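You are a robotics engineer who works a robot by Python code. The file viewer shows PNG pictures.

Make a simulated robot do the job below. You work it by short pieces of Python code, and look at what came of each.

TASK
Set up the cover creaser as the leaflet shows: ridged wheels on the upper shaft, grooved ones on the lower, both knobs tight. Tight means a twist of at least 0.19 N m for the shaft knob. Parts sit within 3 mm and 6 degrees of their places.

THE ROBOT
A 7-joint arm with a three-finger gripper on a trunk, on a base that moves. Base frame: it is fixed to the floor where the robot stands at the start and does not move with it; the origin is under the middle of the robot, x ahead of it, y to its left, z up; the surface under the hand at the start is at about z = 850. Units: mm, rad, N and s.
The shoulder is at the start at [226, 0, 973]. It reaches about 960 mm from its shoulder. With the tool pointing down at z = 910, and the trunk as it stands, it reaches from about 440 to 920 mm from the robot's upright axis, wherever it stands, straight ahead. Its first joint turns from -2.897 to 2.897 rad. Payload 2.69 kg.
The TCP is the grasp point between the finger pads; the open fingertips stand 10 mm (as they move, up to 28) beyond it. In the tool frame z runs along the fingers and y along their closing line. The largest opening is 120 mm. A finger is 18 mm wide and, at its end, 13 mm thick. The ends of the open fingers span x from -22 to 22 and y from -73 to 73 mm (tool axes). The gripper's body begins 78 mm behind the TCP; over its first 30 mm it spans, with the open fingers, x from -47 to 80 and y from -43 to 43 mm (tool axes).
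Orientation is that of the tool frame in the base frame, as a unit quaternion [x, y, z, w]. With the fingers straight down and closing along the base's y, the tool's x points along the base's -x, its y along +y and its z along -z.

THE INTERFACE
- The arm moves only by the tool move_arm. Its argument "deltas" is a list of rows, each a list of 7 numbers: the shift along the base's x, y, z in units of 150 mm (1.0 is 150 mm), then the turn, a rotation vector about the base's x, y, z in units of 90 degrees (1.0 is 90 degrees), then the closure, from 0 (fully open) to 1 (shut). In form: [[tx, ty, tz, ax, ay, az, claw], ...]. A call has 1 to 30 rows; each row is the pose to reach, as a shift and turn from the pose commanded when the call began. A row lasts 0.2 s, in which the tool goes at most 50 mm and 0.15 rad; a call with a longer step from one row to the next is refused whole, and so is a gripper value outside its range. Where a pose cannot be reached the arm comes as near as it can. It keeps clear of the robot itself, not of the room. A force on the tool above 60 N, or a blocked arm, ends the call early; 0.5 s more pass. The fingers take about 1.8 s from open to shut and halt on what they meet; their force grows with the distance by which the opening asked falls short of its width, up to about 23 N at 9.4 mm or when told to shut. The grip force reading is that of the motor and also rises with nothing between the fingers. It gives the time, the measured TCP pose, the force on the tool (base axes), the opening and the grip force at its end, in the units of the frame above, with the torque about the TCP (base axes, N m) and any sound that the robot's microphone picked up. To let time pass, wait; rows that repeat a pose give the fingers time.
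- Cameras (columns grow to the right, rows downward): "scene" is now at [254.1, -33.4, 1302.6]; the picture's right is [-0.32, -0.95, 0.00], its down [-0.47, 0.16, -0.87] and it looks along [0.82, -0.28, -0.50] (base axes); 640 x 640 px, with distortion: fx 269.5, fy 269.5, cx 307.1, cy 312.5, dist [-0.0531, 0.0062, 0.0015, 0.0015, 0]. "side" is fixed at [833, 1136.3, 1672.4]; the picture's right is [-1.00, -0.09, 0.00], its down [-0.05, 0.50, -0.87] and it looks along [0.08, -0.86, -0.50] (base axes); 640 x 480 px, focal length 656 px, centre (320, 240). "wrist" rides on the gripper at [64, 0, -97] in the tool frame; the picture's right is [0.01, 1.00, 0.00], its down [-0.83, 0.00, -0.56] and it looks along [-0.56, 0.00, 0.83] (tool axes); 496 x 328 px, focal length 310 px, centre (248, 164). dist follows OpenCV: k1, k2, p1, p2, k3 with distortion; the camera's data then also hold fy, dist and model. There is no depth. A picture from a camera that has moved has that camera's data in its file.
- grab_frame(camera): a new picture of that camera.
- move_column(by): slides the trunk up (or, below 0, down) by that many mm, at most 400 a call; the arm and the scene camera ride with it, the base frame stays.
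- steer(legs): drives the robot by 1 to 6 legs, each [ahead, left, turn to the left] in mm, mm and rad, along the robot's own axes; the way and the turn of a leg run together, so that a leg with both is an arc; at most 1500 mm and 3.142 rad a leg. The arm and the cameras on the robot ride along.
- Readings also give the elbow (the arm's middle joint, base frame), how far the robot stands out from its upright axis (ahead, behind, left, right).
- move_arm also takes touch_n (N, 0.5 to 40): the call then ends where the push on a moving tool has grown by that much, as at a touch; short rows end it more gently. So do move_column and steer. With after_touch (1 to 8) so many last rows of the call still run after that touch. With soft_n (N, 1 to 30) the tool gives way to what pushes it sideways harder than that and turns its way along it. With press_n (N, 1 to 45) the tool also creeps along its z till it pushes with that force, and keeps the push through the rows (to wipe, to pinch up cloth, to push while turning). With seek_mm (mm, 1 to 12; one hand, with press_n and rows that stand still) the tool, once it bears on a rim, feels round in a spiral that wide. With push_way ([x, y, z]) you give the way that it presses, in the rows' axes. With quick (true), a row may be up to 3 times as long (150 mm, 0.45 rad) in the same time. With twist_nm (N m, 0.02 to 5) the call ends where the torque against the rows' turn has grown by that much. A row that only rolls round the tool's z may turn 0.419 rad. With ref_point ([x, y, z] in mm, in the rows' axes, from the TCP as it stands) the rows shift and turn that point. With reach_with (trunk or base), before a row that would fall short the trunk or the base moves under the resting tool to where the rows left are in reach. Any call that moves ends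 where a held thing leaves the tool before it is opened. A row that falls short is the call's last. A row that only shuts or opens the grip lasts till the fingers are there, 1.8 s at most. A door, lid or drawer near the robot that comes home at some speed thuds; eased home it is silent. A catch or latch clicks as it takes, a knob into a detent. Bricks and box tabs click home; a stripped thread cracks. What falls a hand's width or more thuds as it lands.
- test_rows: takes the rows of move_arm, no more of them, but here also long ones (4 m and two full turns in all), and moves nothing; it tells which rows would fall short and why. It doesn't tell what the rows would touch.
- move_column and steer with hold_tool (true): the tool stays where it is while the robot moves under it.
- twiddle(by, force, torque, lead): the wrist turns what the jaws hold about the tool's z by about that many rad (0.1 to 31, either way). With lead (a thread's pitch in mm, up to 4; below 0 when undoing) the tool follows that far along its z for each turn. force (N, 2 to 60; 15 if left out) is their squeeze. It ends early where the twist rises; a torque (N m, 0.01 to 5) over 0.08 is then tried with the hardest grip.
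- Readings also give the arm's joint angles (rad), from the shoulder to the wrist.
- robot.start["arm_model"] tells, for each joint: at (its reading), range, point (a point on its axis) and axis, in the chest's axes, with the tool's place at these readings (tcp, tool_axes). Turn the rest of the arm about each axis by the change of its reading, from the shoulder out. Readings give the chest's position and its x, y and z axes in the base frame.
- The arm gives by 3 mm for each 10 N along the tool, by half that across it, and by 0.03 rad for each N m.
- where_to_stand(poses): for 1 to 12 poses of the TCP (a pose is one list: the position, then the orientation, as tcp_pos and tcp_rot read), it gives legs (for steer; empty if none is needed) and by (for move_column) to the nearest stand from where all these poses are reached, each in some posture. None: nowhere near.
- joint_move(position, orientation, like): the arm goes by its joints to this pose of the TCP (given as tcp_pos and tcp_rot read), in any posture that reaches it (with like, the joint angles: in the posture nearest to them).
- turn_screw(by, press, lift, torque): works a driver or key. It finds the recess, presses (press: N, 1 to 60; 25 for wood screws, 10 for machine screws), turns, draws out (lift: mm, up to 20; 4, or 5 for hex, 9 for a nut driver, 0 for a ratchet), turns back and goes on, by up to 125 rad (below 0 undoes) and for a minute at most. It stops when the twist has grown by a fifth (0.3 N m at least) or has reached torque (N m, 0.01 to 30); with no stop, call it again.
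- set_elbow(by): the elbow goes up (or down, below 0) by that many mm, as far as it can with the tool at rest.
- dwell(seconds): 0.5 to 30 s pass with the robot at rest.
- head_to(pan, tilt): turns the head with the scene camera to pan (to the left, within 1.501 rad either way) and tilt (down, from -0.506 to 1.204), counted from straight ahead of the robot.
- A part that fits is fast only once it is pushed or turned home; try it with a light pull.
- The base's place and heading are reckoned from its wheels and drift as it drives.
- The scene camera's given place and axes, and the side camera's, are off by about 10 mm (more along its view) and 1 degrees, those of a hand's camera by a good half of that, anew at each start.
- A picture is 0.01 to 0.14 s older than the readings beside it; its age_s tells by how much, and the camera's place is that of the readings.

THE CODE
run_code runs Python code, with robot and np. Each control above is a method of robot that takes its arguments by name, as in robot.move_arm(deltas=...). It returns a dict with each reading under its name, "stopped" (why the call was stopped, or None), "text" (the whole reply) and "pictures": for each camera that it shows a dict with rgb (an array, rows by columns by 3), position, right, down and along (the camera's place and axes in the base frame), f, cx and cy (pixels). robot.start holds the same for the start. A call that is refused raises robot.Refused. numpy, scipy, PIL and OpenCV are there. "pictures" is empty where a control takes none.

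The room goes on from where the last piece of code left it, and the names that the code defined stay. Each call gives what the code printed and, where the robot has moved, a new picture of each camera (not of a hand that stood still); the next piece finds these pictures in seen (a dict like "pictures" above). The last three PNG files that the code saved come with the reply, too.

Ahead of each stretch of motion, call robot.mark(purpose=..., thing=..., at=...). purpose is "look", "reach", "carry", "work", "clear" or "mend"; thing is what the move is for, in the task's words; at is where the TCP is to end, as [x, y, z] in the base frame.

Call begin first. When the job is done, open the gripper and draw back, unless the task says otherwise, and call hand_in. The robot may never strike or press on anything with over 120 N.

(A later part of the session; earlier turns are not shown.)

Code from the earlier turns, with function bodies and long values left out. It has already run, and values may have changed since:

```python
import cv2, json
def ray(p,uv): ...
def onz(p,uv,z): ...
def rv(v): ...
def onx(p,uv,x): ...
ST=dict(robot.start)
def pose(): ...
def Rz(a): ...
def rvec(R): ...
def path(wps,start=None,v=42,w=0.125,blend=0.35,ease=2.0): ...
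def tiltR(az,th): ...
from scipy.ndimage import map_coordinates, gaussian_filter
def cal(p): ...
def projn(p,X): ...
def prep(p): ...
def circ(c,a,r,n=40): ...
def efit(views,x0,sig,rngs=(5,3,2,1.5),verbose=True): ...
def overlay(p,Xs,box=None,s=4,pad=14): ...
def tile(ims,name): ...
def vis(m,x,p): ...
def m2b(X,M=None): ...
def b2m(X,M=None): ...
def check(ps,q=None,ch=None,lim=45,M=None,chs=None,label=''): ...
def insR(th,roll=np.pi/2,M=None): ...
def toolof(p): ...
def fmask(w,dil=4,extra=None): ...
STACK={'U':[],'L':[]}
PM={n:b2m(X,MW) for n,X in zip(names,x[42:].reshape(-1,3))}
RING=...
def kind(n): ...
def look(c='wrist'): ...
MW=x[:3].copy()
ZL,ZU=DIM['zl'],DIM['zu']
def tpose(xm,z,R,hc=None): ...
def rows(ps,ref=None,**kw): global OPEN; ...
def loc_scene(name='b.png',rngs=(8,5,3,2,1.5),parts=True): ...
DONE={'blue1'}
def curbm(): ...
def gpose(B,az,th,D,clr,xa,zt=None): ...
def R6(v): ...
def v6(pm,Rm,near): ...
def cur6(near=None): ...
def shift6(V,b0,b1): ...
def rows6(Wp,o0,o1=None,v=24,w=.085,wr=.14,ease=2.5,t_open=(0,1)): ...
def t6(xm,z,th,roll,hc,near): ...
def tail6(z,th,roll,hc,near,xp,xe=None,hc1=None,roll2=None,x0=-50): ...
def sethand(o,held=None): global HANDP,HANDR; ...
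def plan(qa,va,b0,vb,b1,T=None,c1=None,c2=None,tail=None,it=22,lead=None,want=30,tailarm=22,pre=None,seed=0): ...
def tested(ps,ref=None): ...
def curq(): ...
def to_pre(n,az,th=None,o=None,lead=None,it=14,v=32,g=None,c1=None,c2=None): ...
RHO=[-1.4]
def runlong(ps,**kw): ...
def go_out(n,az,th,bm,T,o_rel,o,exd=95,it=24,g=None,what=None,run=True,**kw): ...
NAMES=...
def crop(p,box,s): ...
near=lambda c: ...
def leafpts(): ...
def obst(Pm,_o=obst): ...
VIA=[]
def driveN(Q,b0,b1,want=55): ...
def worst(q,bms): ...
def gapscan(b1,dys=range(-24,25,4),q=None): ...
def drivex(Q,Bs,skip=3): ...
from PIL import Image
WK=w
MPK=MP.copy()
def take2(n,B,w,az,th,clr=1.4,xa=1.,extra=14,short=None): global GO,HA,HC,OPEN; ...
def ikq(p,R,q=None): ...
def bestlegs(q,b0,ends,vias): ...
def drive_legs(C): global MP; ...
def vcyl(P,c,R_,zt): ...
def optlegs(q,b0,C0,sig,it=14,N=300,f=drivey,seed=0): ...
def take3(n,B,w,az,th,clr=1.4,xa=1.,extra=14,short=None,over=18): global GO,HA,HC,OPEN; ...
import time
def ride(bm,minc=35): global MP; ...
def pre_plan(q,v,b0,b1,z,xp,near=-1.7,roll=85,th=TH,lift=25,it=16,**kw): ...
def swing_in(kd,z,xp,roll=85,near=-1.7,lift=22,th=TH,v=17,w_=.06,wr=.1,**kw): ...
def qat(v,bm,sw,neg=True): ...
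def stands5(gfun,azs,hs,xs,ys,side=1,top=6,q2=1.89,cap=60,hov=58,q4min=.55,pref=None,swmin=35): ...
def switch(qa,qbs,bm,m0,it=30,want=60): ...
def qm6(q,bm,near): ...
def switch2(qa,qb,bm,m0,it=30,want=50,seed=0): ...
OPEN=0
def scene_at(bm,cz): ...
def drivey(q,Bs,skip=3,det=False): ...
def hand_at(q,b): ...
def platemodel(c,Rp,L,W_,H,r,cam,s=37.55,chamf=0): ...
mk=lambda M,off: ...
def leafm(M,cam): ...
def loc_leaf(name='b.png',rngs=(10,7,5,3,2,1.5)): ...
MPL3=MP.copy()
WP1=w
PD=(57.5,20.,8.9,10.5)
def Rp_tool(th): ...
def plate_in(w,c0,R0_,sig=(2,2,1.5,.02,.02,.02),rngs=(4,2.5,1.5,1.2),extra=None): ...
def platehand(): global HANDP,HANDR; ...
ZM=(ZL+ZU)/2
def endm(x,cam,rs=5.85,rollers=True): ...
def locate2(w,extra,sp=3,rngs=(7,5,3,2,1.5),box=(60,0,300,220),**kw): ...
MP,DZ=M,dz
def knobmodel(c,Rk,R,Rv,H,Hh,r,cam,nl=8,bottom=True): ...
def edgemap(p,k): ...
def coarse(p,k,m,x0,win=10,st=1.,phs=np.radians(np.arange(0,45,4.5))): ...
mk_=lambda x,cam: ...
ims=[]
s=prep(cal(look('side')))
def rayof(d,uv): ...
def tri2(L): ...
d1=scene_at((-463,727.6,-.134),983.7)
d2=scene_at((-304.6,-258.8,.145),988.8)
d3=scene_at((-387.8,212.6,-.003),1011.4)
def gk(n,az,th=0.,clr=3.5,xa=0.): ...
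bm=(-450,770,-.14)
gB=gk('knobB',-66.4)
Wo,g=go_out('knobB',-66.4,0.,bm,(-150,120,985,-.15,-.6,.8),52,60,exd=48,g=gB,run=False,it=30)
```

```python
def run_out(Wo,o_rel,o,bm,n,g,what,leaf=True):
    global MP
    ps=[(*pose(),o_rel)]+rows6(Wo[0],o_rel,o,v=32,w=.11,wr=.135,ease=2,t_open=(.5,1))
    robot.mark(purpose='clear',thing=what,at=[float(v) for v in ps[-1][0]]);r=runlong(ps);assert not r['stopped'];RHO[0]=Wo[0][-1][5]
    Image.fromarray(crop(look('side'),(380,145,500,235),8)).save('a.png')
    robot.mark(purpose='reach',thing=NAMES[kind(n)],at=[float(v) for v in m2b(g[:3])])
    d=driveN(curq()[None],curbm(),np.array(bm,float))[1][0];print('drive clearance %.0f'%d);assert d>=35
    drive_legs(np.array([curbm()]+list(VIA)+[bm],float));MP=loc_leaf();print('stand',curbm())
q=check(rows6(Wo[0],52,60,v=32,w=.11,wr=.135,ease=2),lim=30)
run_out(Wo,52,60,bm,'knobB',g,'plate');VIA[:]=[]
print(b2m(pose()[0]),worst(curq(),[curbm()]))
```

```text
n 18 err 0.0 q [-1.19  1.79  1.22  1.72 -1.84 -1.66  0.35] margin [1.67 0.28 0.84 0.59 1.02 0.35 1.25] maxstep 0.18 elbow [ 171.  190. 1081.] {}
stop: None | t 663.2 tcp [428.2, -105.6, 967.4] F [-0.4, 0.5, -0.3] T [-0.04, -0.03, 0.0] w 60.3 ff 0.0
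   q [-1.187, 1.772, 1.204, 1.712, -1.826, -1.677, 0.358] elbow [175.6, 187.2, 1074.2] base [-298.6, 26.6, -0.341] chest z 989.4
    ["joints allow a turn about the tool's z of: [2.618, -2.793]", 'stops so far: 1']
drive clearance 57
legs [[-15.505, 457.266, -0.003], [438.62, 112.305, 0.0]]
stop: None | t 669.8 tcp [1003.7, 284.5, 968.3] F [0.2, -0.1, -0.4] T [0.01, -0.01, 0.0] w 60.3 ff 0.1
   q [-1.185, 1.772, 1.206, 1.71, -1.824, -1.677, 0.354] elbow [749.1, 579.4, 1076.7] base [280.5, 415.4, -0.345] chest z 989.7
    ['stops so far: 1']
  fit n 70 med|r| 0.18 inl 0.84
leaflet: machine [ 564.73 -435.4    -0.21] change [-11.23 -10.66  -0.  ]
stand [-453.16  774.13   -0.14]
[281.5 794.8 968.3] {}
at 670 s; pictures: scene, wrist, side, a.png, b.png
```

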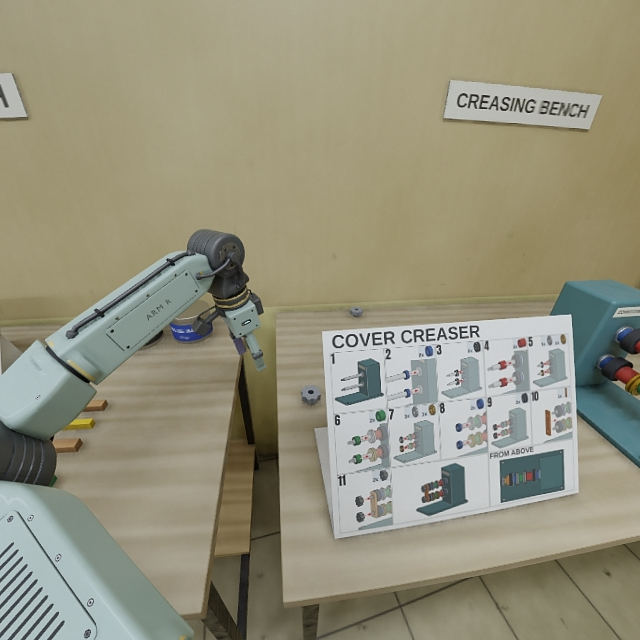

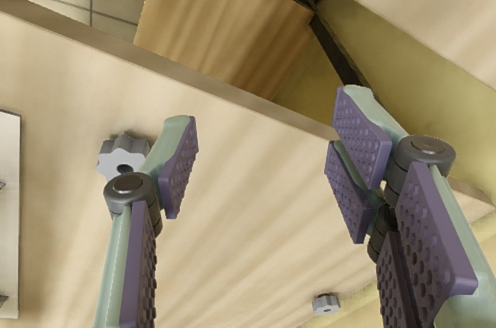

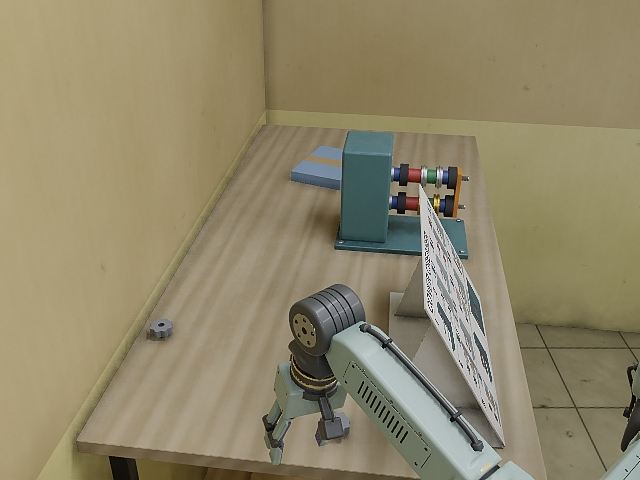

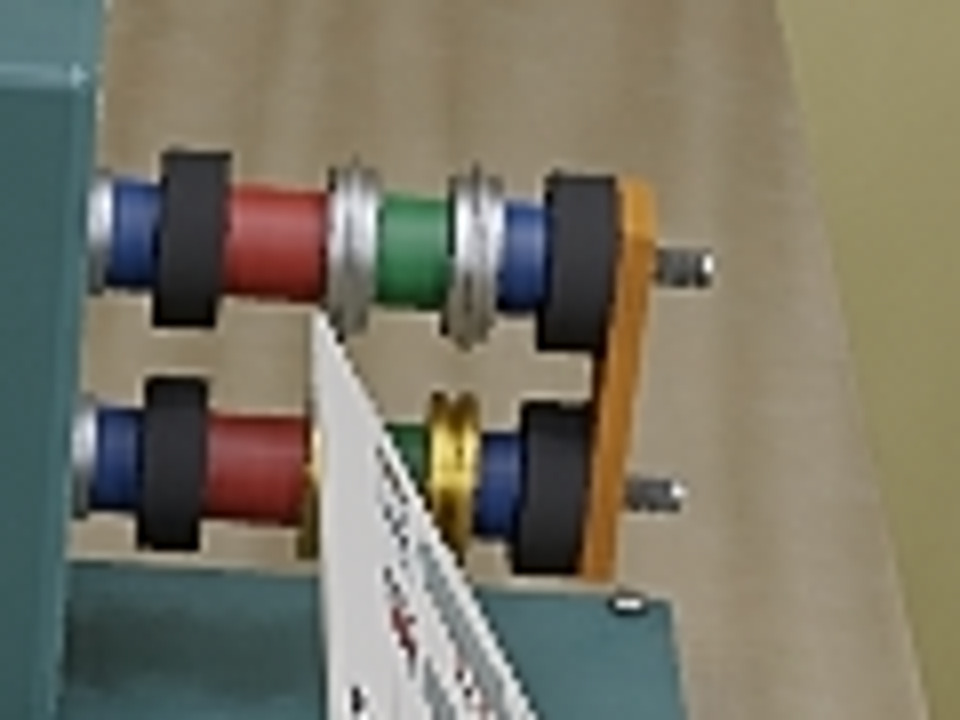

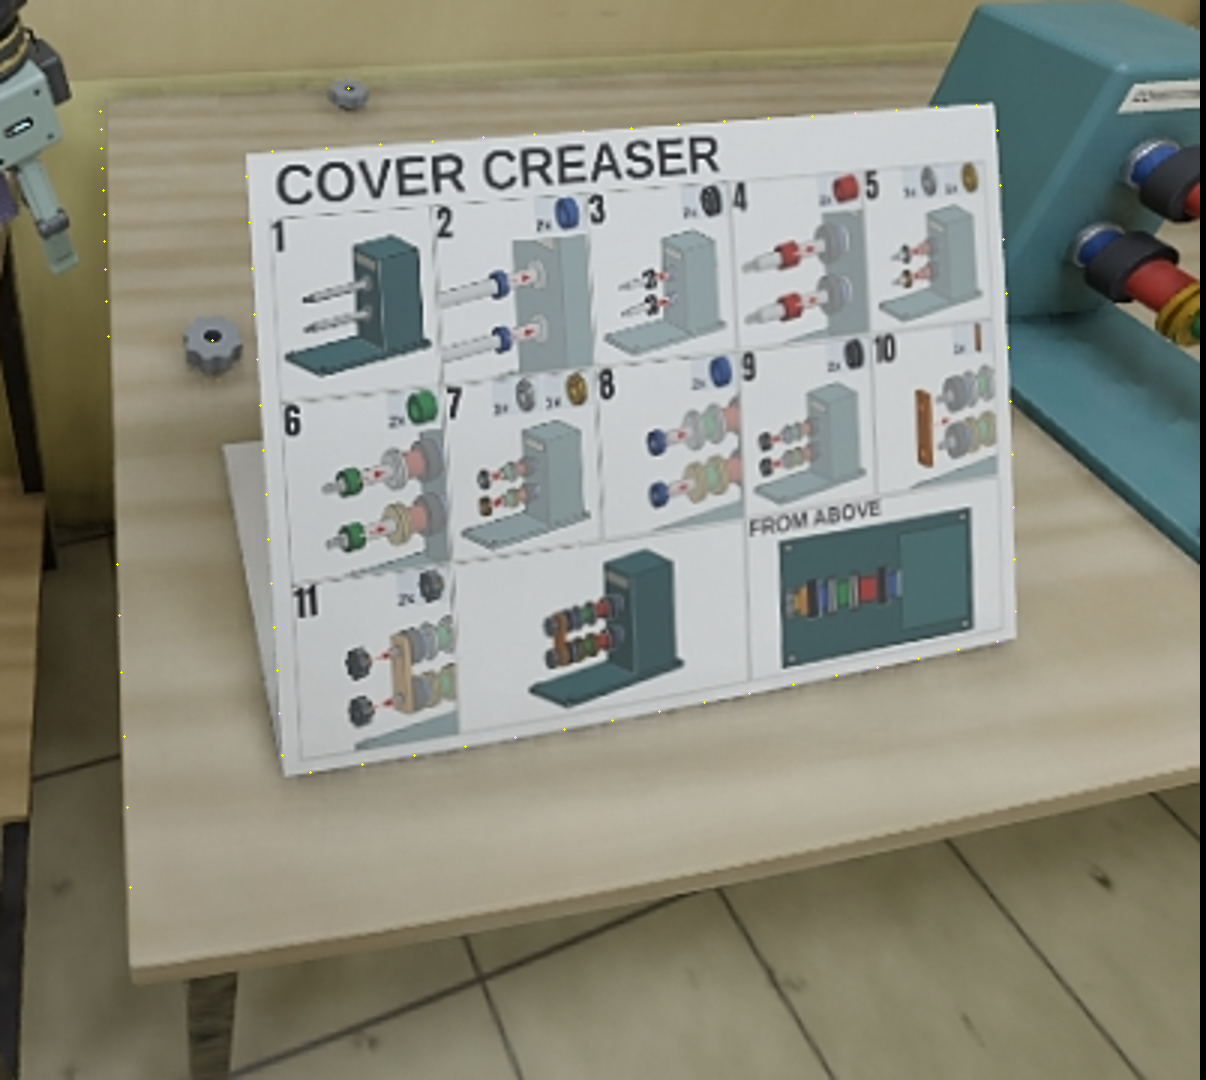

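```python
WKa=look();gB=gk('knobB',-66.4);gB[1][2]-=10
w=to_pre('knobB',-66.4,0.,60,g=gB);WKb=w
pa=prep(cal(WKa));pb=prep(cal(WKb));ka=fmask(60.3,2)
B0=m2b(PM['knobB']);x0=coarse(pb,ka,mk_,[B0[0],B0[1],0,849.5,22.6,18.3,24,15.6,6.1],win=9)
xk,_=efit([(pb,mk_,ka)],x0,[3,3,.1,.1,.5,.5,1,2,.5],(3,2,1.5,1.2));print(xk.round(2),b2m([xk[0],xk[1],0]),np.degrees(xk[2]-MP[2])%45)
xk2,_=efit([(pb,mk_,ka),(pa,mk_,ka)],xk,[3,3,.1,.1,2,2,4,2,1],(4,3,2,1.5,1.2));print(xk2.round(2))
tile([overlay(pb,[vis(mk_,xk2,pb)],s=7,pad=12),overlay(pa,[vis(mk_,xk2,pa)],s=8,pad=12)],'c.png');print(worst(curq(),[curbm()]))
```

```text
plan cost 0.75
   {'arm': 63.01, 'hand': 19.07, 'short': 0.0, 'mg': 0.15, 'self': 33.14, 'len': 135.87, 'step': 0.01}
   {'arm': 55.81, 'hand': 2.6, 'short': 0.0, 'mg': 0.18, 'self': 43.28, 'len': 48.0, 'step': 0.04}
   q [-0.93  1.84  1.33  1.79 -1.89 -1.74  0.1 ] [-0.94  1.78  1.4   1.85 -1.82 -1.67  0.08]
   ctrl [[265, 751, 955, -0.1, -0.1, 1.1], [249, 708, 941, -0.0, -0.1, 1.1], [235, 671, 929, 0.0, 0.0, 1.2]]
stop: None | t 671.7 tcp [934.0, 173.0, 928.3] F [0.0, 0.5, 0.3] T [0.02, 0.0, 0.02] w 60.3 ff 0.0
   q [-0.923, 1.836, 1.325, 1.791, -1.888, -1.74, 0.096] elbow [796.2, 499.9, 1091.9] base [281.0, 415.4, -0.345] chest z 988.1
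    ["joints allow a turn about the tool's z of: [2.967, -3.142]", 'stops so far: 1']
  fit n 79 med|r| 0.18 inl 0.86
[934.48 169.87   0.21 849.5   22.31  18.02  23.72  15.37   6.27] [237.33 668.38   0.  ] 23.978940783842923
  fit n 108 med|r| 0.24 inl 0.88
[934.82 168.94   0.21 849.5   22.57  18.29  21.61  15.94   6.34]
{'table': (52, 45, -453), 'leaflet': (18, 40, -453)}
at 672 s; pictures: scene, wrist, side, c.png
```

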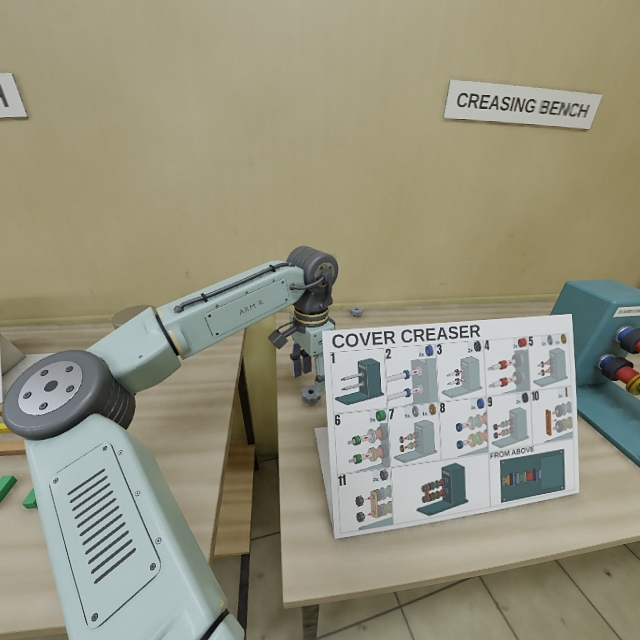

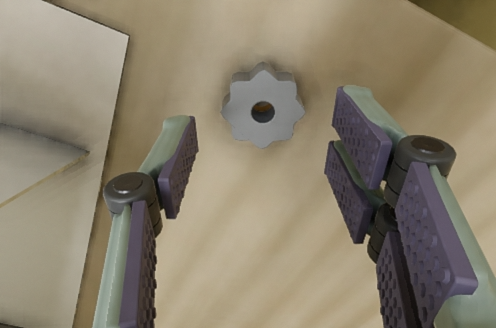

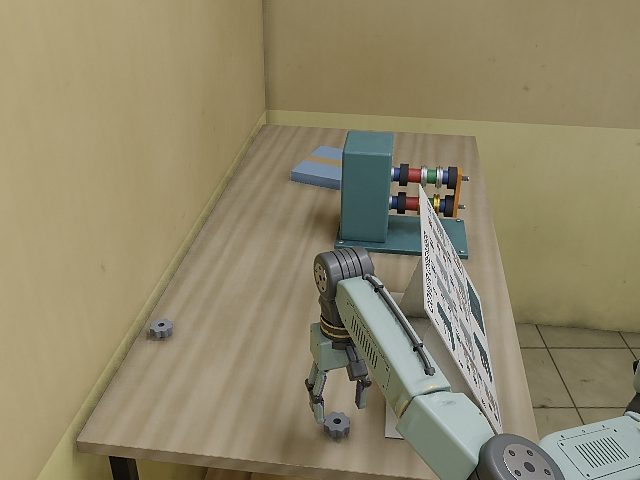

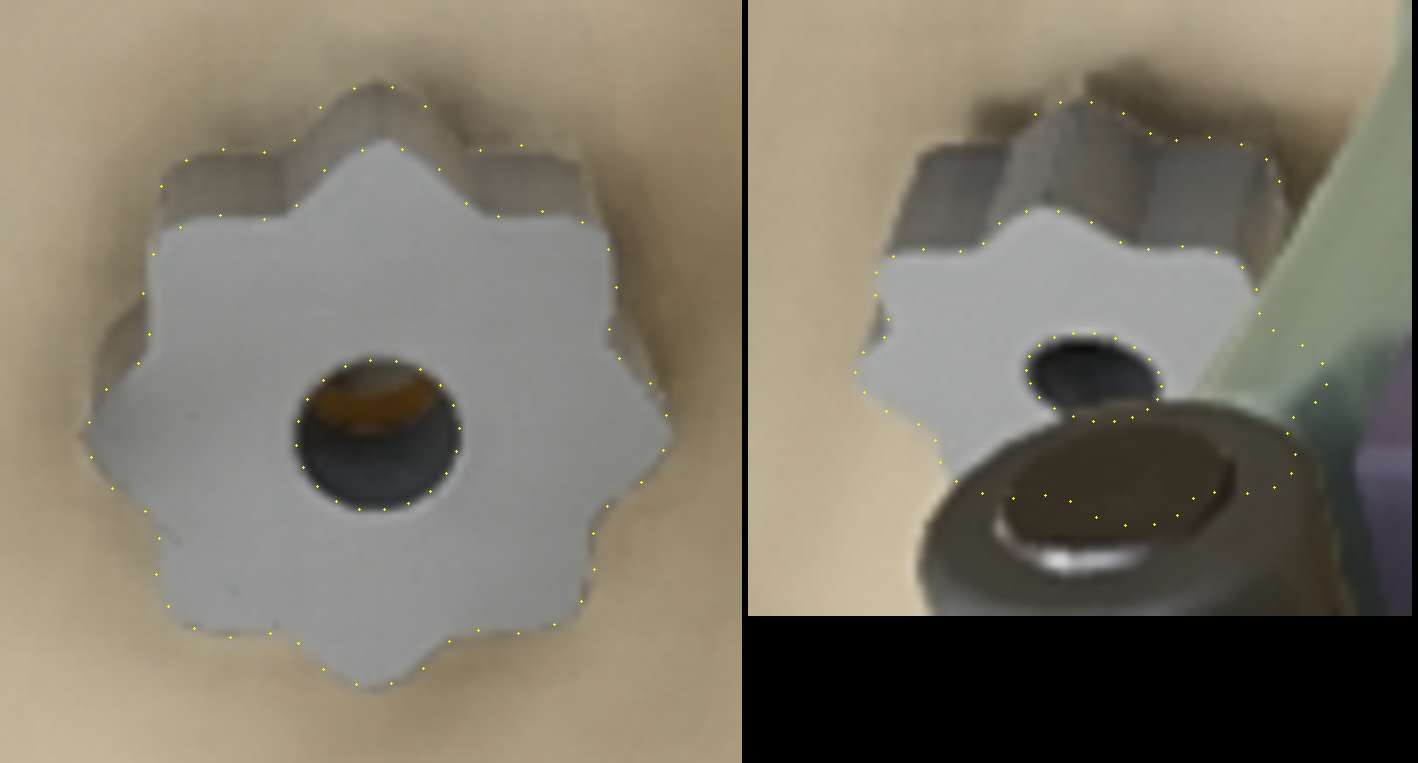

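```python
def knobmodel(c,Rk,R,Rv,H,Hh,r,pw,cam,nl=8):
    u,v,n=Rk.T;t=(np.arange(nl*6)+.5)*2*np.pi/(nl*6);f=lambda t:Rv+(R-Rv)*(1-np.abs(((t*nl/(2*np.pi)+.5)%1)*2-1)**pw)*1. if False else Rv+(R-Rv)*(np.abs(np.cos(t*nl/2))**pw)
    pt=lambda t:f(t)[:,None]*(np.outer(np.cos(t),u)+np.outer(np.sin(t),v));P=pt(t);T=pt(t+1e-3)-P;T/=np.linalg.norm(T,axis=1)[:,None];N=np.cross(T,n);top=c+n*H;low=c+n*(H-Hh)
    Xs=[top+P];Ts=[T];Vs=[np.ones(len(t),bool)]
    d=cam-low;d=d-n*(d@n);D=np.linalg.norm(d);rad=P/np.linalg.norm(P,axis=1)[:,None]
    Xs.append(low+P);Ts.append(T);Vs.append((((cam-low-P)*N).sum(1)>.25*D)&(rad@d>.72*D)&(D>R+25))
    X,T2,_=circ(top,n,r,20);Xs.append(X);Ts.append(T2);Vs.append(np.ones(20,bool))
    for cc in(low,c):
        X,T2,_=circ(cc,n,r,24);dd=cam-X;Y=X+dd*(((top-cc)@n)/(dd@n))[:,None];Xs.append(X);Ts.append(T2);Vs.append(np.linalg.norm(Y-top,axis=1)<r-1.)
    return np.concatenate(Xs),np.concatenate(Ts),np.concatenate(Vs)
mk_=lambda x,cam:knobmodel(np.array([x[0],x[1],x[3]]),Rz(x[2]),*x[4:10],cam)
xk,_=efit([(pb,mk_,ka)],np.r_[xk2[:4],23,18.6,23,15.8,6.3,1.8],[3,3,.1,.1,1,1,2,2,.5,.6],(2.5,1.5,1.2,1));print(xk.round(2))
B=np.array([xk[0],xk[1],849.5]);azb=xk[2]-np.pi/2;print(np.degrees(azb-MP[2]));gp,gR=gpose(B,azb,0.,44,4.,0.,B[2]);c0=gR.T@(B-gp);ref=toolof(w)
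r=rows(path([(gp+[0,0,24],gR,60),(gp+[0,0,1],gR,60)],start=(*ref,OPEN),v=18),ref);w=look();WKc=w;pc_=prep(cal(w))
xk3,_=efit([(pb,mk_,ka),(pc_,lambda x,cam:mk_(np.r_[x[0]+x[10],x[1]+x[11],x[2:10]],cam),fmask(w['width'],2))],np.r_[xk,0,0],[3,3,.1,.5,1.5,1.5,3,2,.5,.6,.7,.7],(4,2.5,1.5,1.2,1));print(xk3.round(2),toolof(WKb)[0],toolof(w)[0])
tile([overlay(pb,[vis(mk_,xk3,pb)],s=7,pad=12),overlay(pc_,[vis(mk_,np.r_[xk3[0]+xk3[10],xk3[1]+xk3[11],xk3[2:10]],pc_)],s=5,pad=22)],'c.png')
```

```text
fit n 91 med|r| 0.11 inl 0.97
[934.71 169.21   0.21 849.5   22.69  19.17  22.18  15.52   6.33   2.19]
-66.34622921470688
stop: None | t 672.9 tcp [934.2, 170.3, 882.6] F [0.0, -0.3, -0.4] T [0.0, 0.0, 0.0] w 60.3 ff 0.1
   q [-0.923, 1.772, 1.398, 1.841, -1.812, -1.679, 0.077] elbow [804.9, 502.1, 1070.2] base [281.0, 415.4, -0.345] chest z 991.7
    ["joints allow a turn about the tool's z of: [2.967, -3.142]", 'stops so far: 1']
  fit n 175 med|r| 0.15 inl 0.98
[934.65 169.45   0.21 849.93  22.68  19.19  22.56  15.96   6.31   2.1    0.19  -0.15] [933.12 172.   928.19] [934.34 168.61 881.89]
at 673 s; pictures: scene, wrist, side, c.png
```

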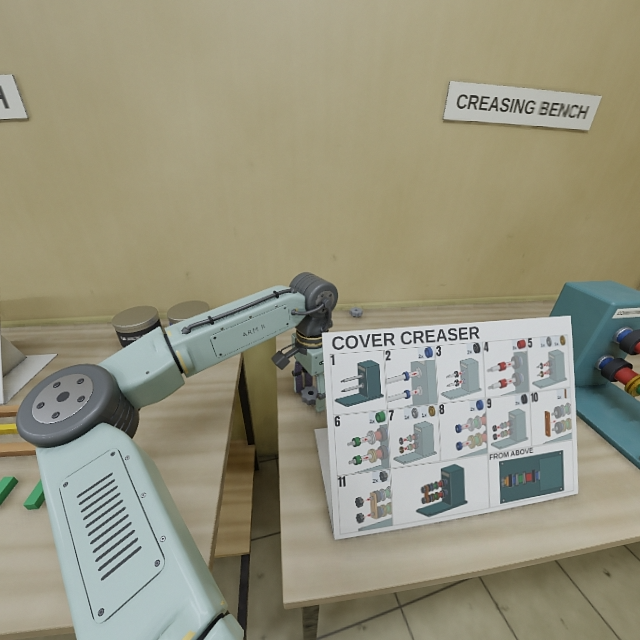

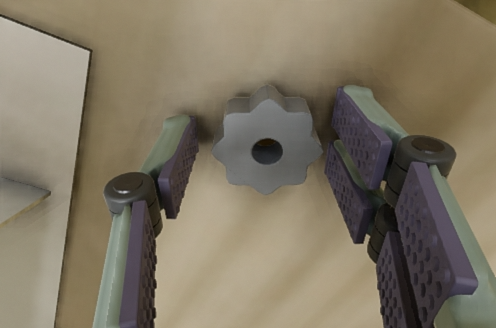

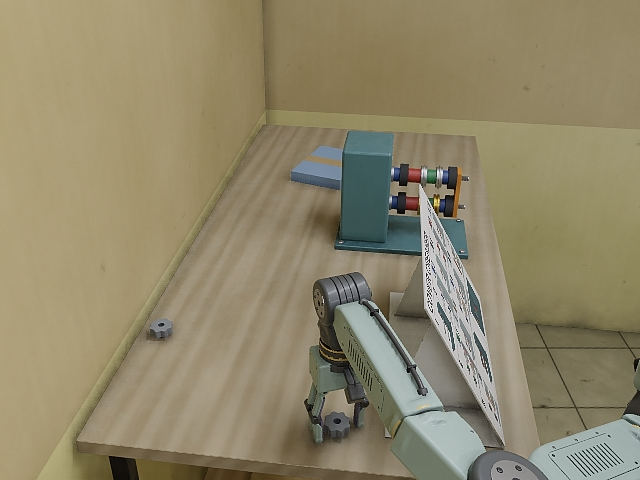

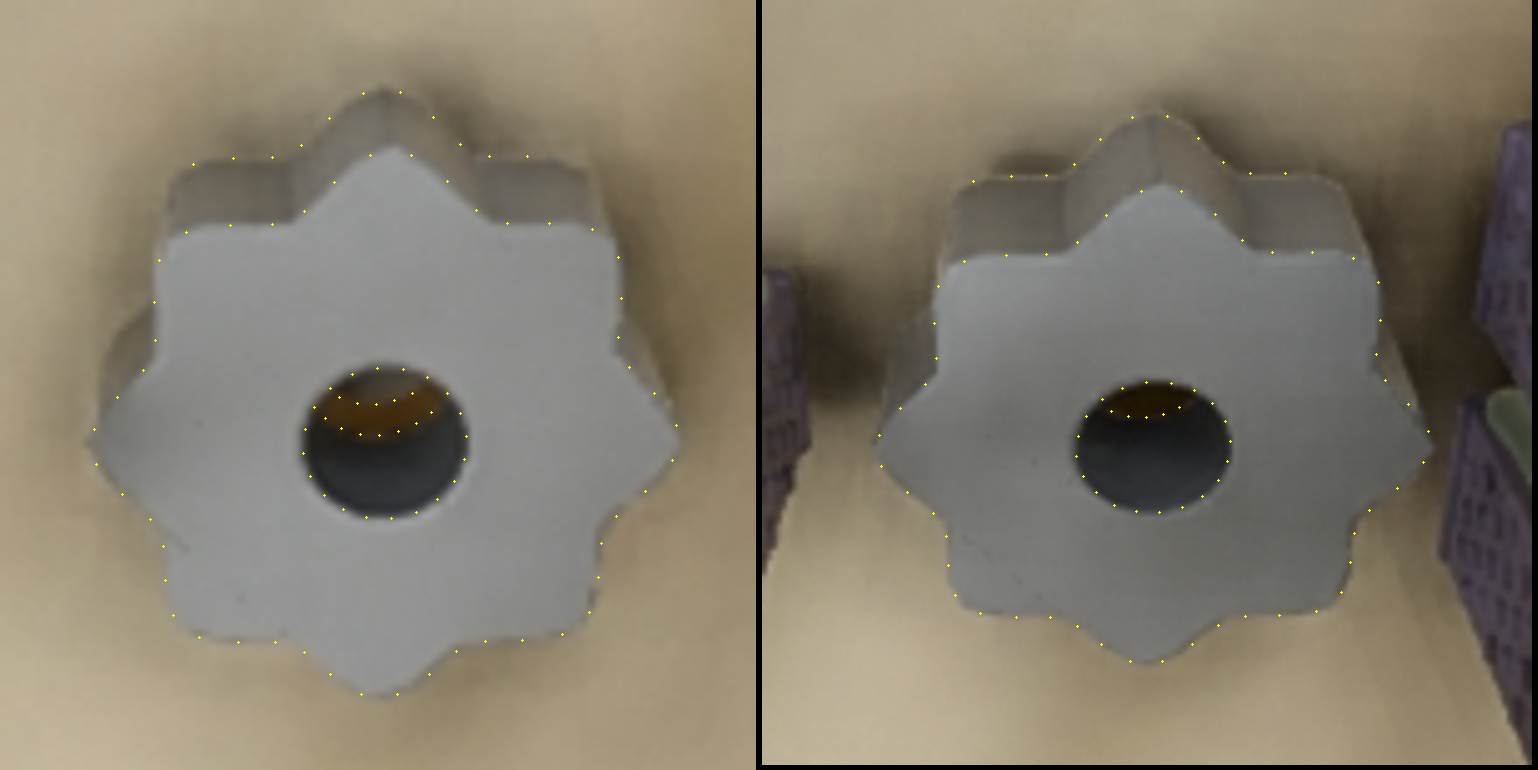

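```python
KD=tuple(xk3[4:10]);ref=toolof(w);B2=np.array([xk3[0]+xk3[10],xk3[1]+xk3[11],xk3[3]]);gp,gR=gpose(B2,xk3[2]-np.pi/2,0.,44,3.8,0.,B2[2]);print(gp-ref[0],np.degrees(rvec(gR@ref[1].T)))
def Rk_tool(ph=0.): return np.array([[-1.,0,0],[0,1,0],[0,0,-1]]).T@Rz(ph)
def knob_in(w,c0,R0_,sig=(2,2,1.5,.02,.02,.1),rngs=(4,2.5,1.5,1.2),search_ph=False):
    p=prep(cal(w));tp,tR=toolof(w);k=fmask(w['width'],2);m=lambda x,cam:knobmodel(tp+tR@x[:3],tR@rv(x[3:])@R0_,*KD,cam);x0=np.r_[c0,0,0,0]
    if search_ph:
        G=edgemap(p,k);x0[5]=max((map_coordinates(G,projn(p,vis(m,np.r_[c0,0,0,a],p))[:,::-1].T,order=1).mean(),a) for a in np.radians(np.arange(-22.5,22.5,2.5)))[1]
    x,ms=efit([(p,m,k)],x0,sig,rngs);np.set_printoptions(precision=2);Rn=rv(x[3:])@R0_;print('knob in tool',x[:3],'d',x[:3]-c0,'turn',np.degrees(x[3:]),'axis',Rn[:,2].round(3),'w',w['width'])
    return x[:3],Rn,overlay(p,[vis(m,x,p)],box=(185,55,345,215),s=5)
r=rows([(gp,gR,54),(gp,gR,0)],ref);w=look();HC,HR,im=knob_in(w,gR.T@(B2-gp),Rk_tool(),sig=(2,2,1,.01,.01,.1));HA=HR[:,2];tile([im],'c.png');DONE.add('knobB')
```

```text
[ 0.51  0.69 -0.46] [0.17 0.02 0.29]
stop: None | t 674.1 tcp [935.1, 170.2, 882.5] F [0.0, -0.7, 0.8] T [0.01, -0.01, 0.01] w 43.0 ff 23.0
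   q [-0.92, 1.773, 1.4, 1.834, -1.815, -1.684, 0.068] elbow [801.4, 501.9, 1072.0] base [281.0, 415.3, -0.345] chest z 991.7
    ["joints allow a turn about the tool's z of: [2.967, -3.142]", 'stops so far: 1']
  fit n 73 med|r| 0.11 inl 0.95
knob in tool [-0.05 -0.15 31.56] d [-0.05 -0.15  0.06] turn [-0.32 -0.01  0.21] axis [ 0.   -0.01 -1.  ] w 43.0
at 674 s; pictures: scene, wrist, side, c.png
```

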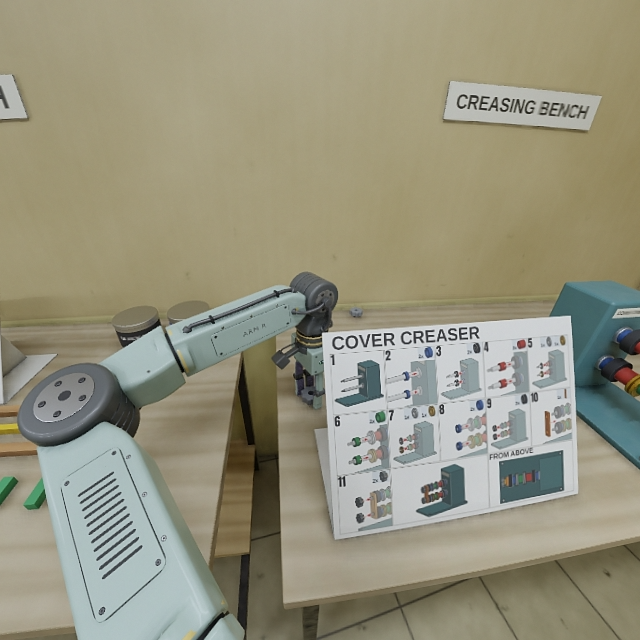

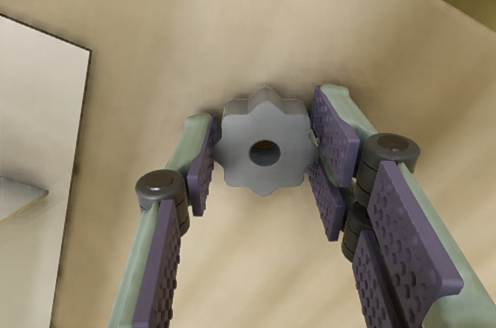

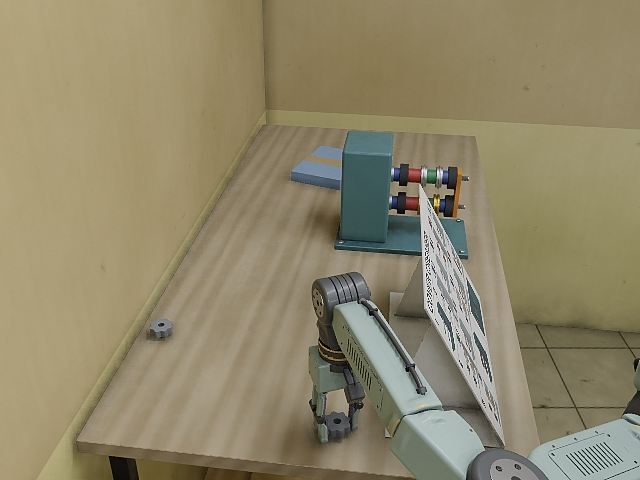

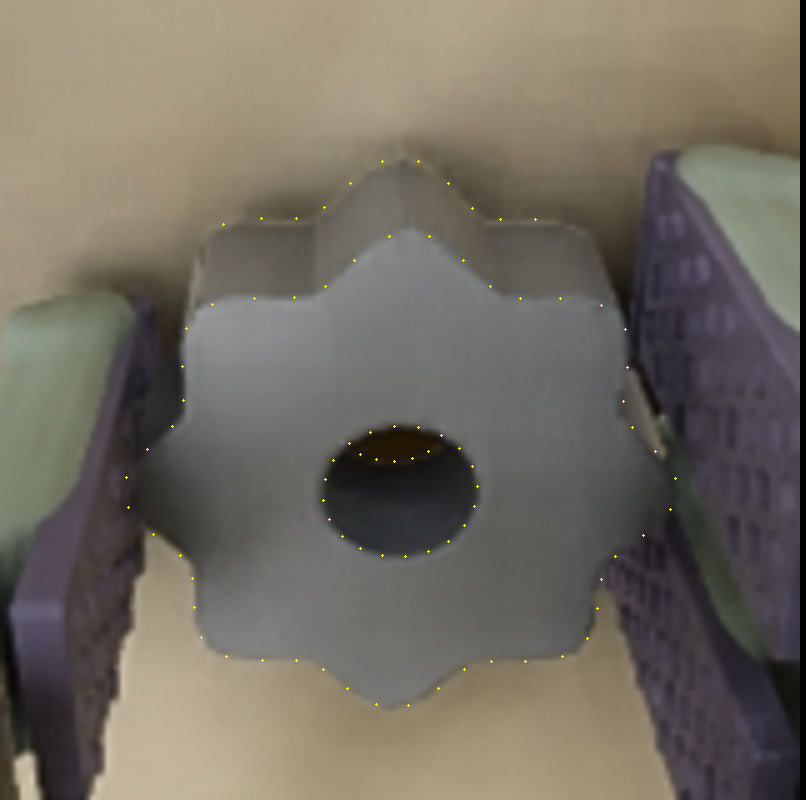

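```python
def knobhand(): sethand(44,(20,24.5))
knobhand();p0,R0=toolof(w);b0=curbm();h=b0[2]
R1=tiltR(np.radians(-68)+MP[2],np.radians(20));tgt=m2b([290,712,p0[2]+34]);ps=path([(p0+[0,0,28],R0,0),(tgt,R1,0)],start=(p0,R0,0),v=12,w=.05,ease=2);q=curq()
for p,R,o in ps: q,e=ikq(p,R,q)
print(len(ps),q.round(2),worst(q,[b0]));tested(ps,(p0,R0))
robot.mark(purpose='carry',thing='shaft knob to the lower shaft',at=[float(v) for v in tpose(-50,ZL,insR(0.,np.radians(-85)))])
r=rows(ps,(p0,R0));assert not r['stopped'];RHO[0]=v6(b2m(tgt),Rz(-MP[2])@R1,RHO[0])[5];time.sleep(1.2)
w=look();hc,hr,im=knob_in(w,HC,HR,sig=(2,2,1,.02,.02,.05));tile([im],'c.png');assert np.linalg.norm(hc-HC)<1.5
b0=curbm();C=optlegs(curq(),b0,[(-580,815,h),(-845,800,h),(-848,235,h)],[(25,8,0),(6,10,0),(4,0,0)],it=8,N=120);dd=drivey(curq(),C[None],det=True);print(C.round().tolist(),[hand_at(curq(),b) for b in C],{k:int(v[0]) for k,v in dd.items() if v[0]<80})
va=shift6(cur6(RHO[0]),b0,C[-1]);Wi,qi=plan(curq(),va,C[-1],t6(-50,ZL,0.,np.radians(-85),HC,1.5),C[-1],tail=tail6(ZL,0.,np.radians(-85),HC,1.5,20),it=16)
```

```text
12 [-1.09  1.63  1.25  1.76 -1.82 -1.54  0.34] {'table': (25, 49, -453)}
stop: None | t 676.9 tcp [995.6, 203.0, 915.8] F [0.0, -0.2, -0.4] T [0.02, -0.02, 0.0] w 43.0 ff 22.0
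   q [-1.087, 1.628, 1.251, 1.754, -1.813, -1.546, 0.337] elbow [778.6, 561.0, 1026.5] base [281.0, 415.3, -0.345] chest z 994.7
    ["joints allow a turn about the tool's z of: [2.618, -3.491]", 'stops so far: 1']
  fit n 72 med|r| 0.11 inl 0.97
knob in tool [-0.81  0.06 32.25] d [-0.76  0.21  0.68] turn [-0.49 -0.89  0.01] axis [ 0.02 -0.01 -1.  ] w 43.0
[[-453.0, 774.0, -0.0], [-687.0, 821.0, -0.0], [-839.0, 804.0, -0.0], [-858.0, 235.0, -0.0]] [array([289., 710., 917.]), array([ 55., 757., 917.]), array([-97., 740., 917.]), array([-117.,  171.,  917.])] {'leaflet': 45, 'leafbase': 46}
plan cost 1.42
   {'arm': 191.26, 'hand': 27.1, 'short': 0.0, 'mg': 0.19, 'self': 43.38, 'len': 177.73, 'step': 0.08}
   {'arm': 127.92, 'hand': -30.64, 'short': 0.0, 'mg': 0.2, 'self': 64.24, 'len': 70.0, 'step': 0.05}
   q [-0.63  1.8   1.84  2.22 -0.07 -1.68 -0.27] [-0.62  1.79  1.85  2.01 -0.06 -1.49 -0.26]
   ctrl [[-103, 113, 933, -0.2, -0.5, 1.4], [-90, 55, 939, -0.1, -1.1, 1.6], [-82, 0, 944, 0.0, -1.6, 1.7]]
at 677 s; pictures: scene, wrist, side, c.png
```

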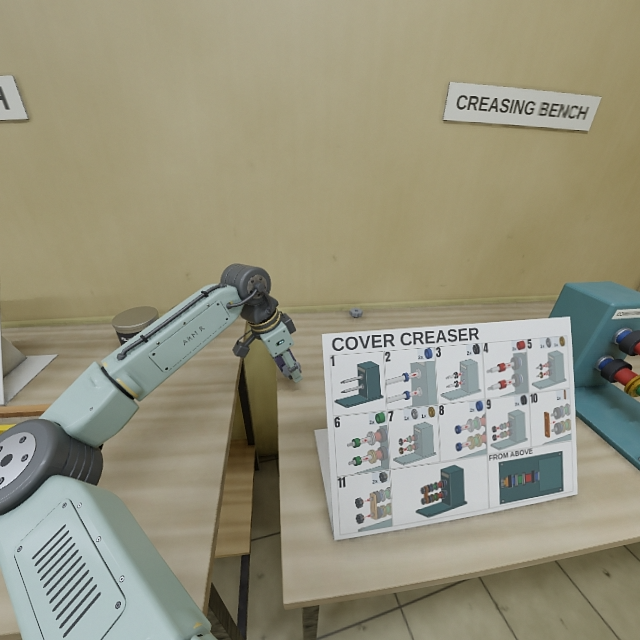

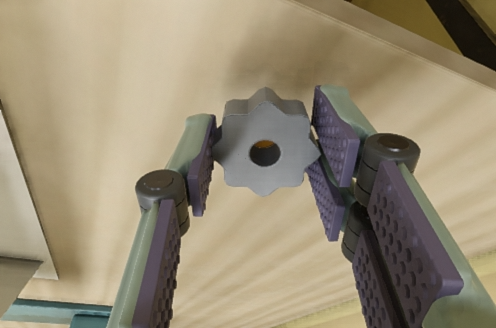

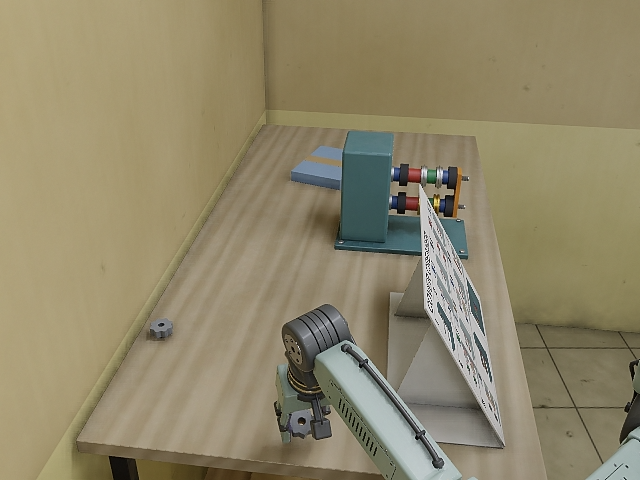

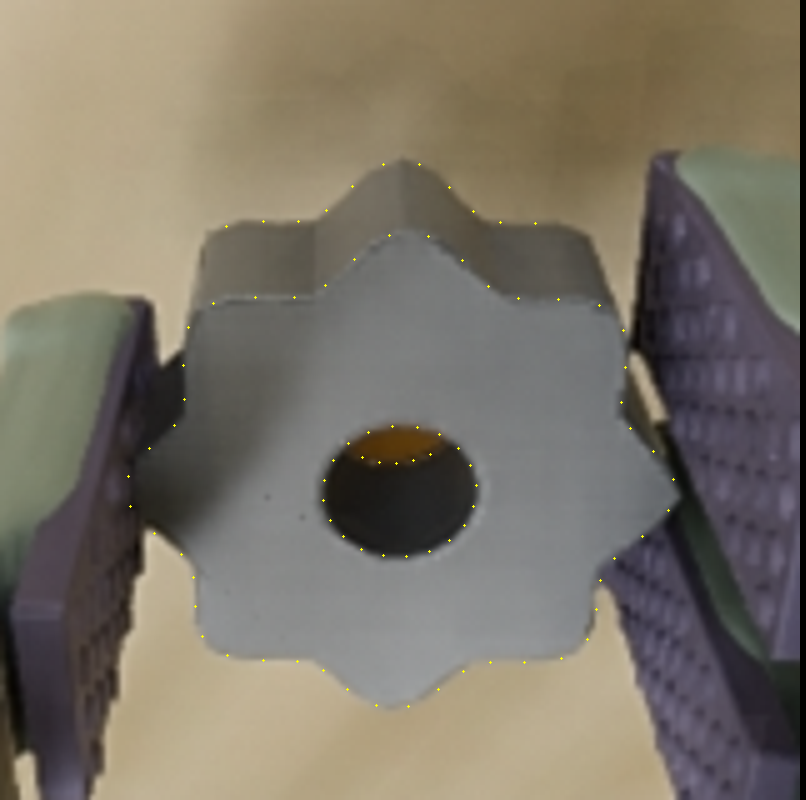

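```python
C=np.array([b0,(-660,820,h),(-838,802,h),(-880,215,h)]);dd=drivey(curq(),C[None],det=True);print({k:int(v[0]) for k,v in dd.items() if v[0]<80})
r=drive_legs(C);w=look();hc,hr,im=knob_in(w,HC,HR,sig=(2,2,1,.01,.01,.05));tile([im],'c.png');MP=loc_scene(rngs=(14,9,5,3,2,1.5));print(curbm(),b2m(pose()[0]));assert np.linalg.norm(hc-HC)<1.5
MP[:2]+=[-1,-3.5]
knobhand();Wi,qi=plan(curq(),cur6(RHO[0]),curbm(),t6(-50,ZL+1,0.,np.radians(-85),HC,1.5),curbm(),tail=tail6(ZL,0.,np.radians(-85),HC,1.5,20),it=16)
ps=rows6(Wi[0],0,0,v=20,w=.075,wr=.12);tested(ps);r=rows(ps);RHO[0]=Wi[0][-1][5];assert not r['stopped']
```

```text
{'leaflet': 42, 'leafbase': 48}
legs [[-211.68, 16.943, 0.0], [-173.84, -42.282, 0.0], [39.038, -587.204, 0.0]]
stop: None | t 684.2 tcp [457.4, -260.4, 916.5] F [-1.2, -0.3, -0.1] T [0.03, -0.05, -0.03] w 43.0 ff 22.6
   q [-1.089, 1.628, 1.25, 1.758, -1.81, -1.545, 0.335] elbow [243.1, 101.2, 1027.1] base [-256.6, -40.4, -0.352] chest z 992.8
    ['stops so far: 1']
  fit n 73 med|r| 0.17 inl 0.93
knob in tool [-0.29 -0.13 31.75] d [-0.23  0.02  0.19] turn [-0.08 -0.64  0.22] axis [ 0.01 -0.01 -1.  ] w 43.0
  fit n 78 med|r| 0.13 inl 1.00
scene: machine [ 552.654 -438.141   -0.231] change [-12.073  -2.743  -0.024]
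[-878.841  201.808   -0.121] [-133.432  151.198  916.5  ]
plan cost 1.36
   {'arm': 192.34, 'hand': 33.45, 'short': 0.0, 'mg': 0.23, 'self': 44.77, 'len': 167.66, 'step': 0.08}
   {'arm': 127.82, 'hand': -30.64, 'short': 0.0, 'mg': 0.24, 'self': 64.11, 'len': 70.03, 'step': 0.06}
   q [-0.7   1.76  1.81  2.2  -0.02 -1.6  -0.21] [-0.67  1.75  1.82  1.99 -0.02 -1.42 -0.21]
   ctrl [[-110, 96, 929, -0.2, -0.6, 1.4], [-94, 45, 939, -0.1, -1.1, 1.6], [-82, 0, 945, 0.0, -1.6, 1.7]]
stop: None | t 688.8 tcp [473.3, -422.4, 946.1] F [-0.8, -0.5, -0.2] T [-0.01, 0.02, 0.0] w 43.0 ff 22.3
   q [-0.698, 1.754, 1.817, 2.21, -0.017, -1.609, -0.218] elbow [301.2, -27.4, 1053.1] base [-256.5, -40.3, -0.352] chest z 997.2
    ["joints allow a turn about the tool's z of: [3.491, -4.189]", 'stops so far: 1']
at 689 s; pictures: scene, wrist, side, c.png, b.png
```

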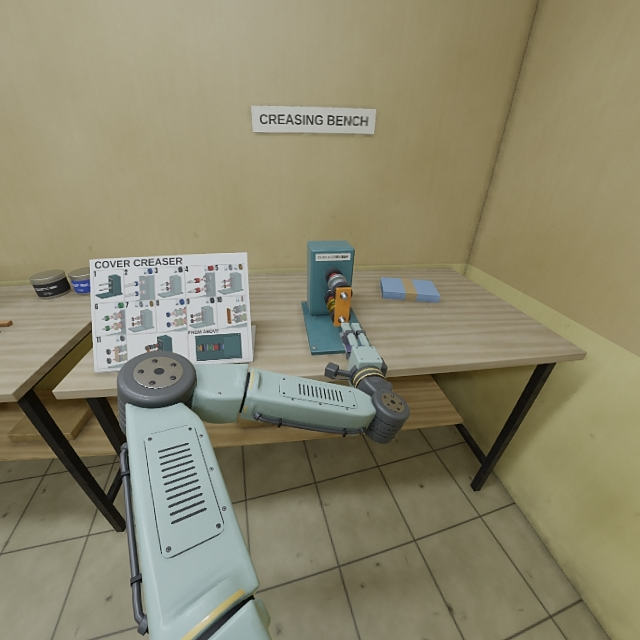

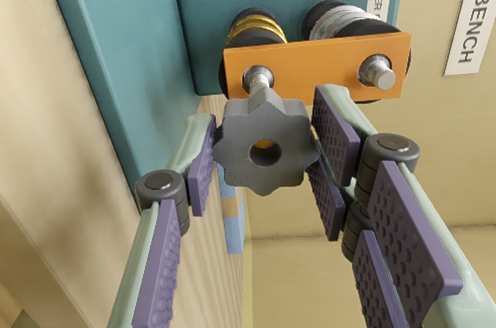

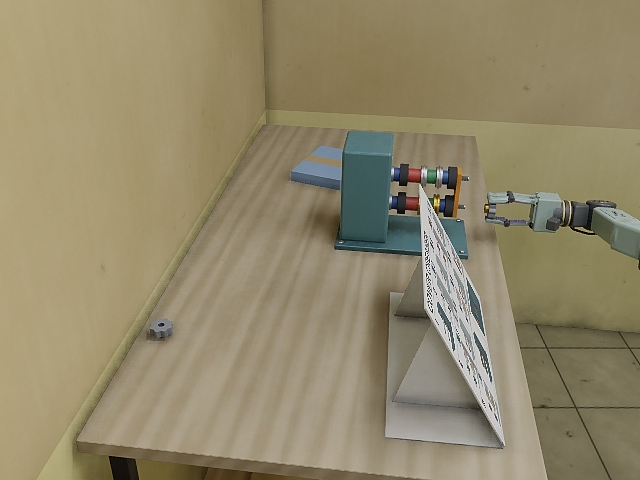

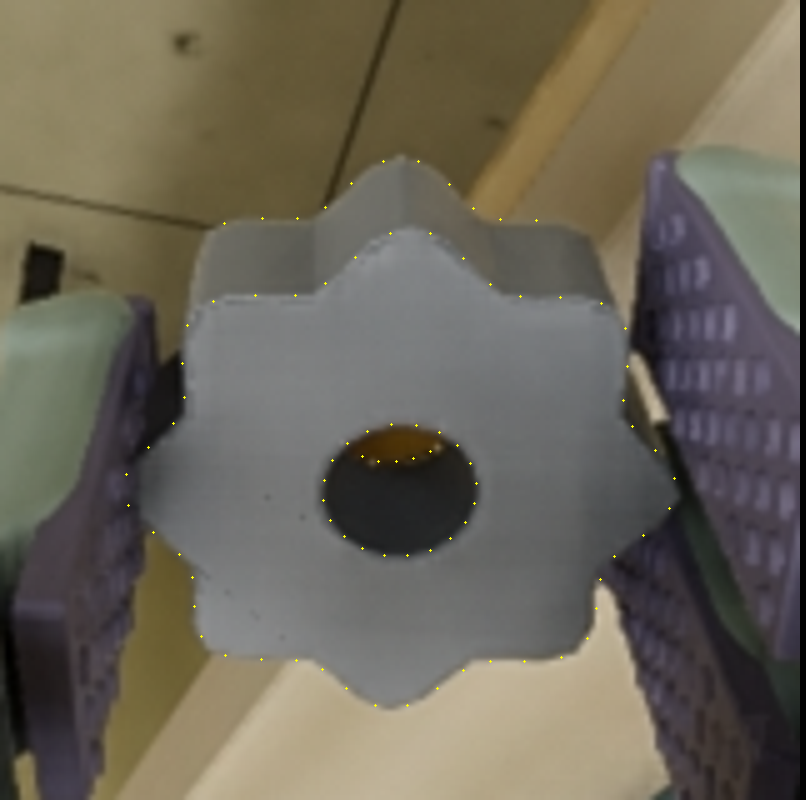

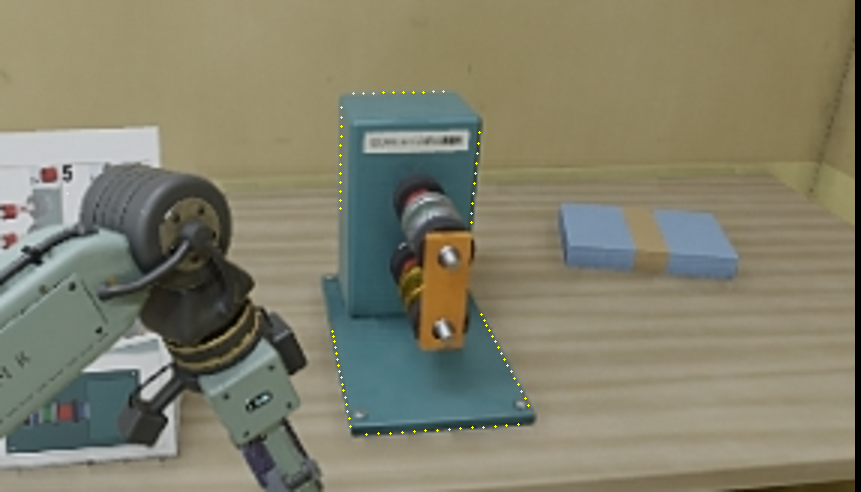

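```python
RPM=np.array([[0,0,1.],[0,1,0],[-1,0,0]]).T
def frontm(x,cam,stubs=(True,True)):
    M=x[:3];X,T,v=endm(x[:4],cam,rollers=False);n=len(X)//2;v=v&np.r_[np.full(n,stubs[0]),np.full(n,stubs[1])]
    X2,T2,v2=platemodel(m2b([27.5+x[4],x[5],ZM+x[3]-.7+x[6]],M),Rz(M[2])@rv([x[7],x[8],0])@RPM,*PD,cam)
    Pm=b2m(X2,M);near=np.minimum(np.hypot(Pm[:,1],Pm[:,2]-ZL),np.hypot(Pm[:,1],Pm[:,2]-ZU))<13;v2=v2&~near&(Pm[:,0]<22)
    return np.r_[X,X2],np.r_[T,T2],np.r_[v,v2]
def knobP(hc,hr): return np.r_[circ(hc+hr[:,2]*22.6,hr[:,2],22.5,16)[0],circ(hc+hr[:,2]*6.6,hr[:,2],22.5,16)[0]]
def locate3(w,extra,sp=3,rngs=(7,5,3,2,1.5,1.2),box=(200,10,430,130),stubs=(True,True),psig=.004):
    p=prep(cal(w));k=fmask(w['width'],3,extra);m=lambda x,c:frontm(x,c,stubs)
    x,_=efit([(p,m,k)],np.r_[MP,DZ,0,0,0,0,0],[sp,sp,psig,sp*.5,.4,.4,.25,.006,.006],rngs);np.set_printoptions(precision=3);print('machine',x[:4],'change',x[:3]-MP,'plate',x[4:]);tile([overlay(p,[vis(m,x,p)],box=box,s=6)],'a.png');return x[:3],x[3]
w=look();hc,hr,im=knob_in(w,HC,HR,sig=(2,2,1,.01,.01,.05));M,dz=locate3(w,knobP(HC,HR));tp,tR=toolof(w);print('hub face',b2m(tp+tR@HC,M)-[0,0,ZL+dz],'tool z',Rz(-M[2])@tR[:,2])
s=prep(cal(look('side')));Pm=b2m(tp+tR@HC,M)-[0,0,dz];a_=Rz(MW[2])@[-1,0,0];cw=m2b(Pm,MW)
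tile([overlay(s,[circ(cw,a_,10,24)[0],circ(cw+a_*6.6,a_,22.7,32)[0],circ(cw+a_*22.6,a_,22.7,32)[0],vis(lambda x,c:endm(x,c,rollers=False),np.r_[MW,0],s)],box=(440,165,520,235),s=12)],'b.png')
```

```text
fit n 73 med|r| 0.25 inl 0.86
knob in tool [-0.17 -0.13 32.09] d [-0.12  0.02  0.53] turn [0.31 0.54 0.86] axis [-0.01 -0.   -1.  ] w 43.0
  fit n 71 med|r| 0.28 inl 0.75
machine [ 551.048 -438.908   -0.231    0.236] change [-0.605  2.733 -0.   ] plate [ 0.102  1.274 -0.229  0.001 -0.001]
hub face [-48.363  -1.145  -0.031] tool z [ 1.     0.001 -0.002]
at 689 s; pictures: a.png, b.png
```

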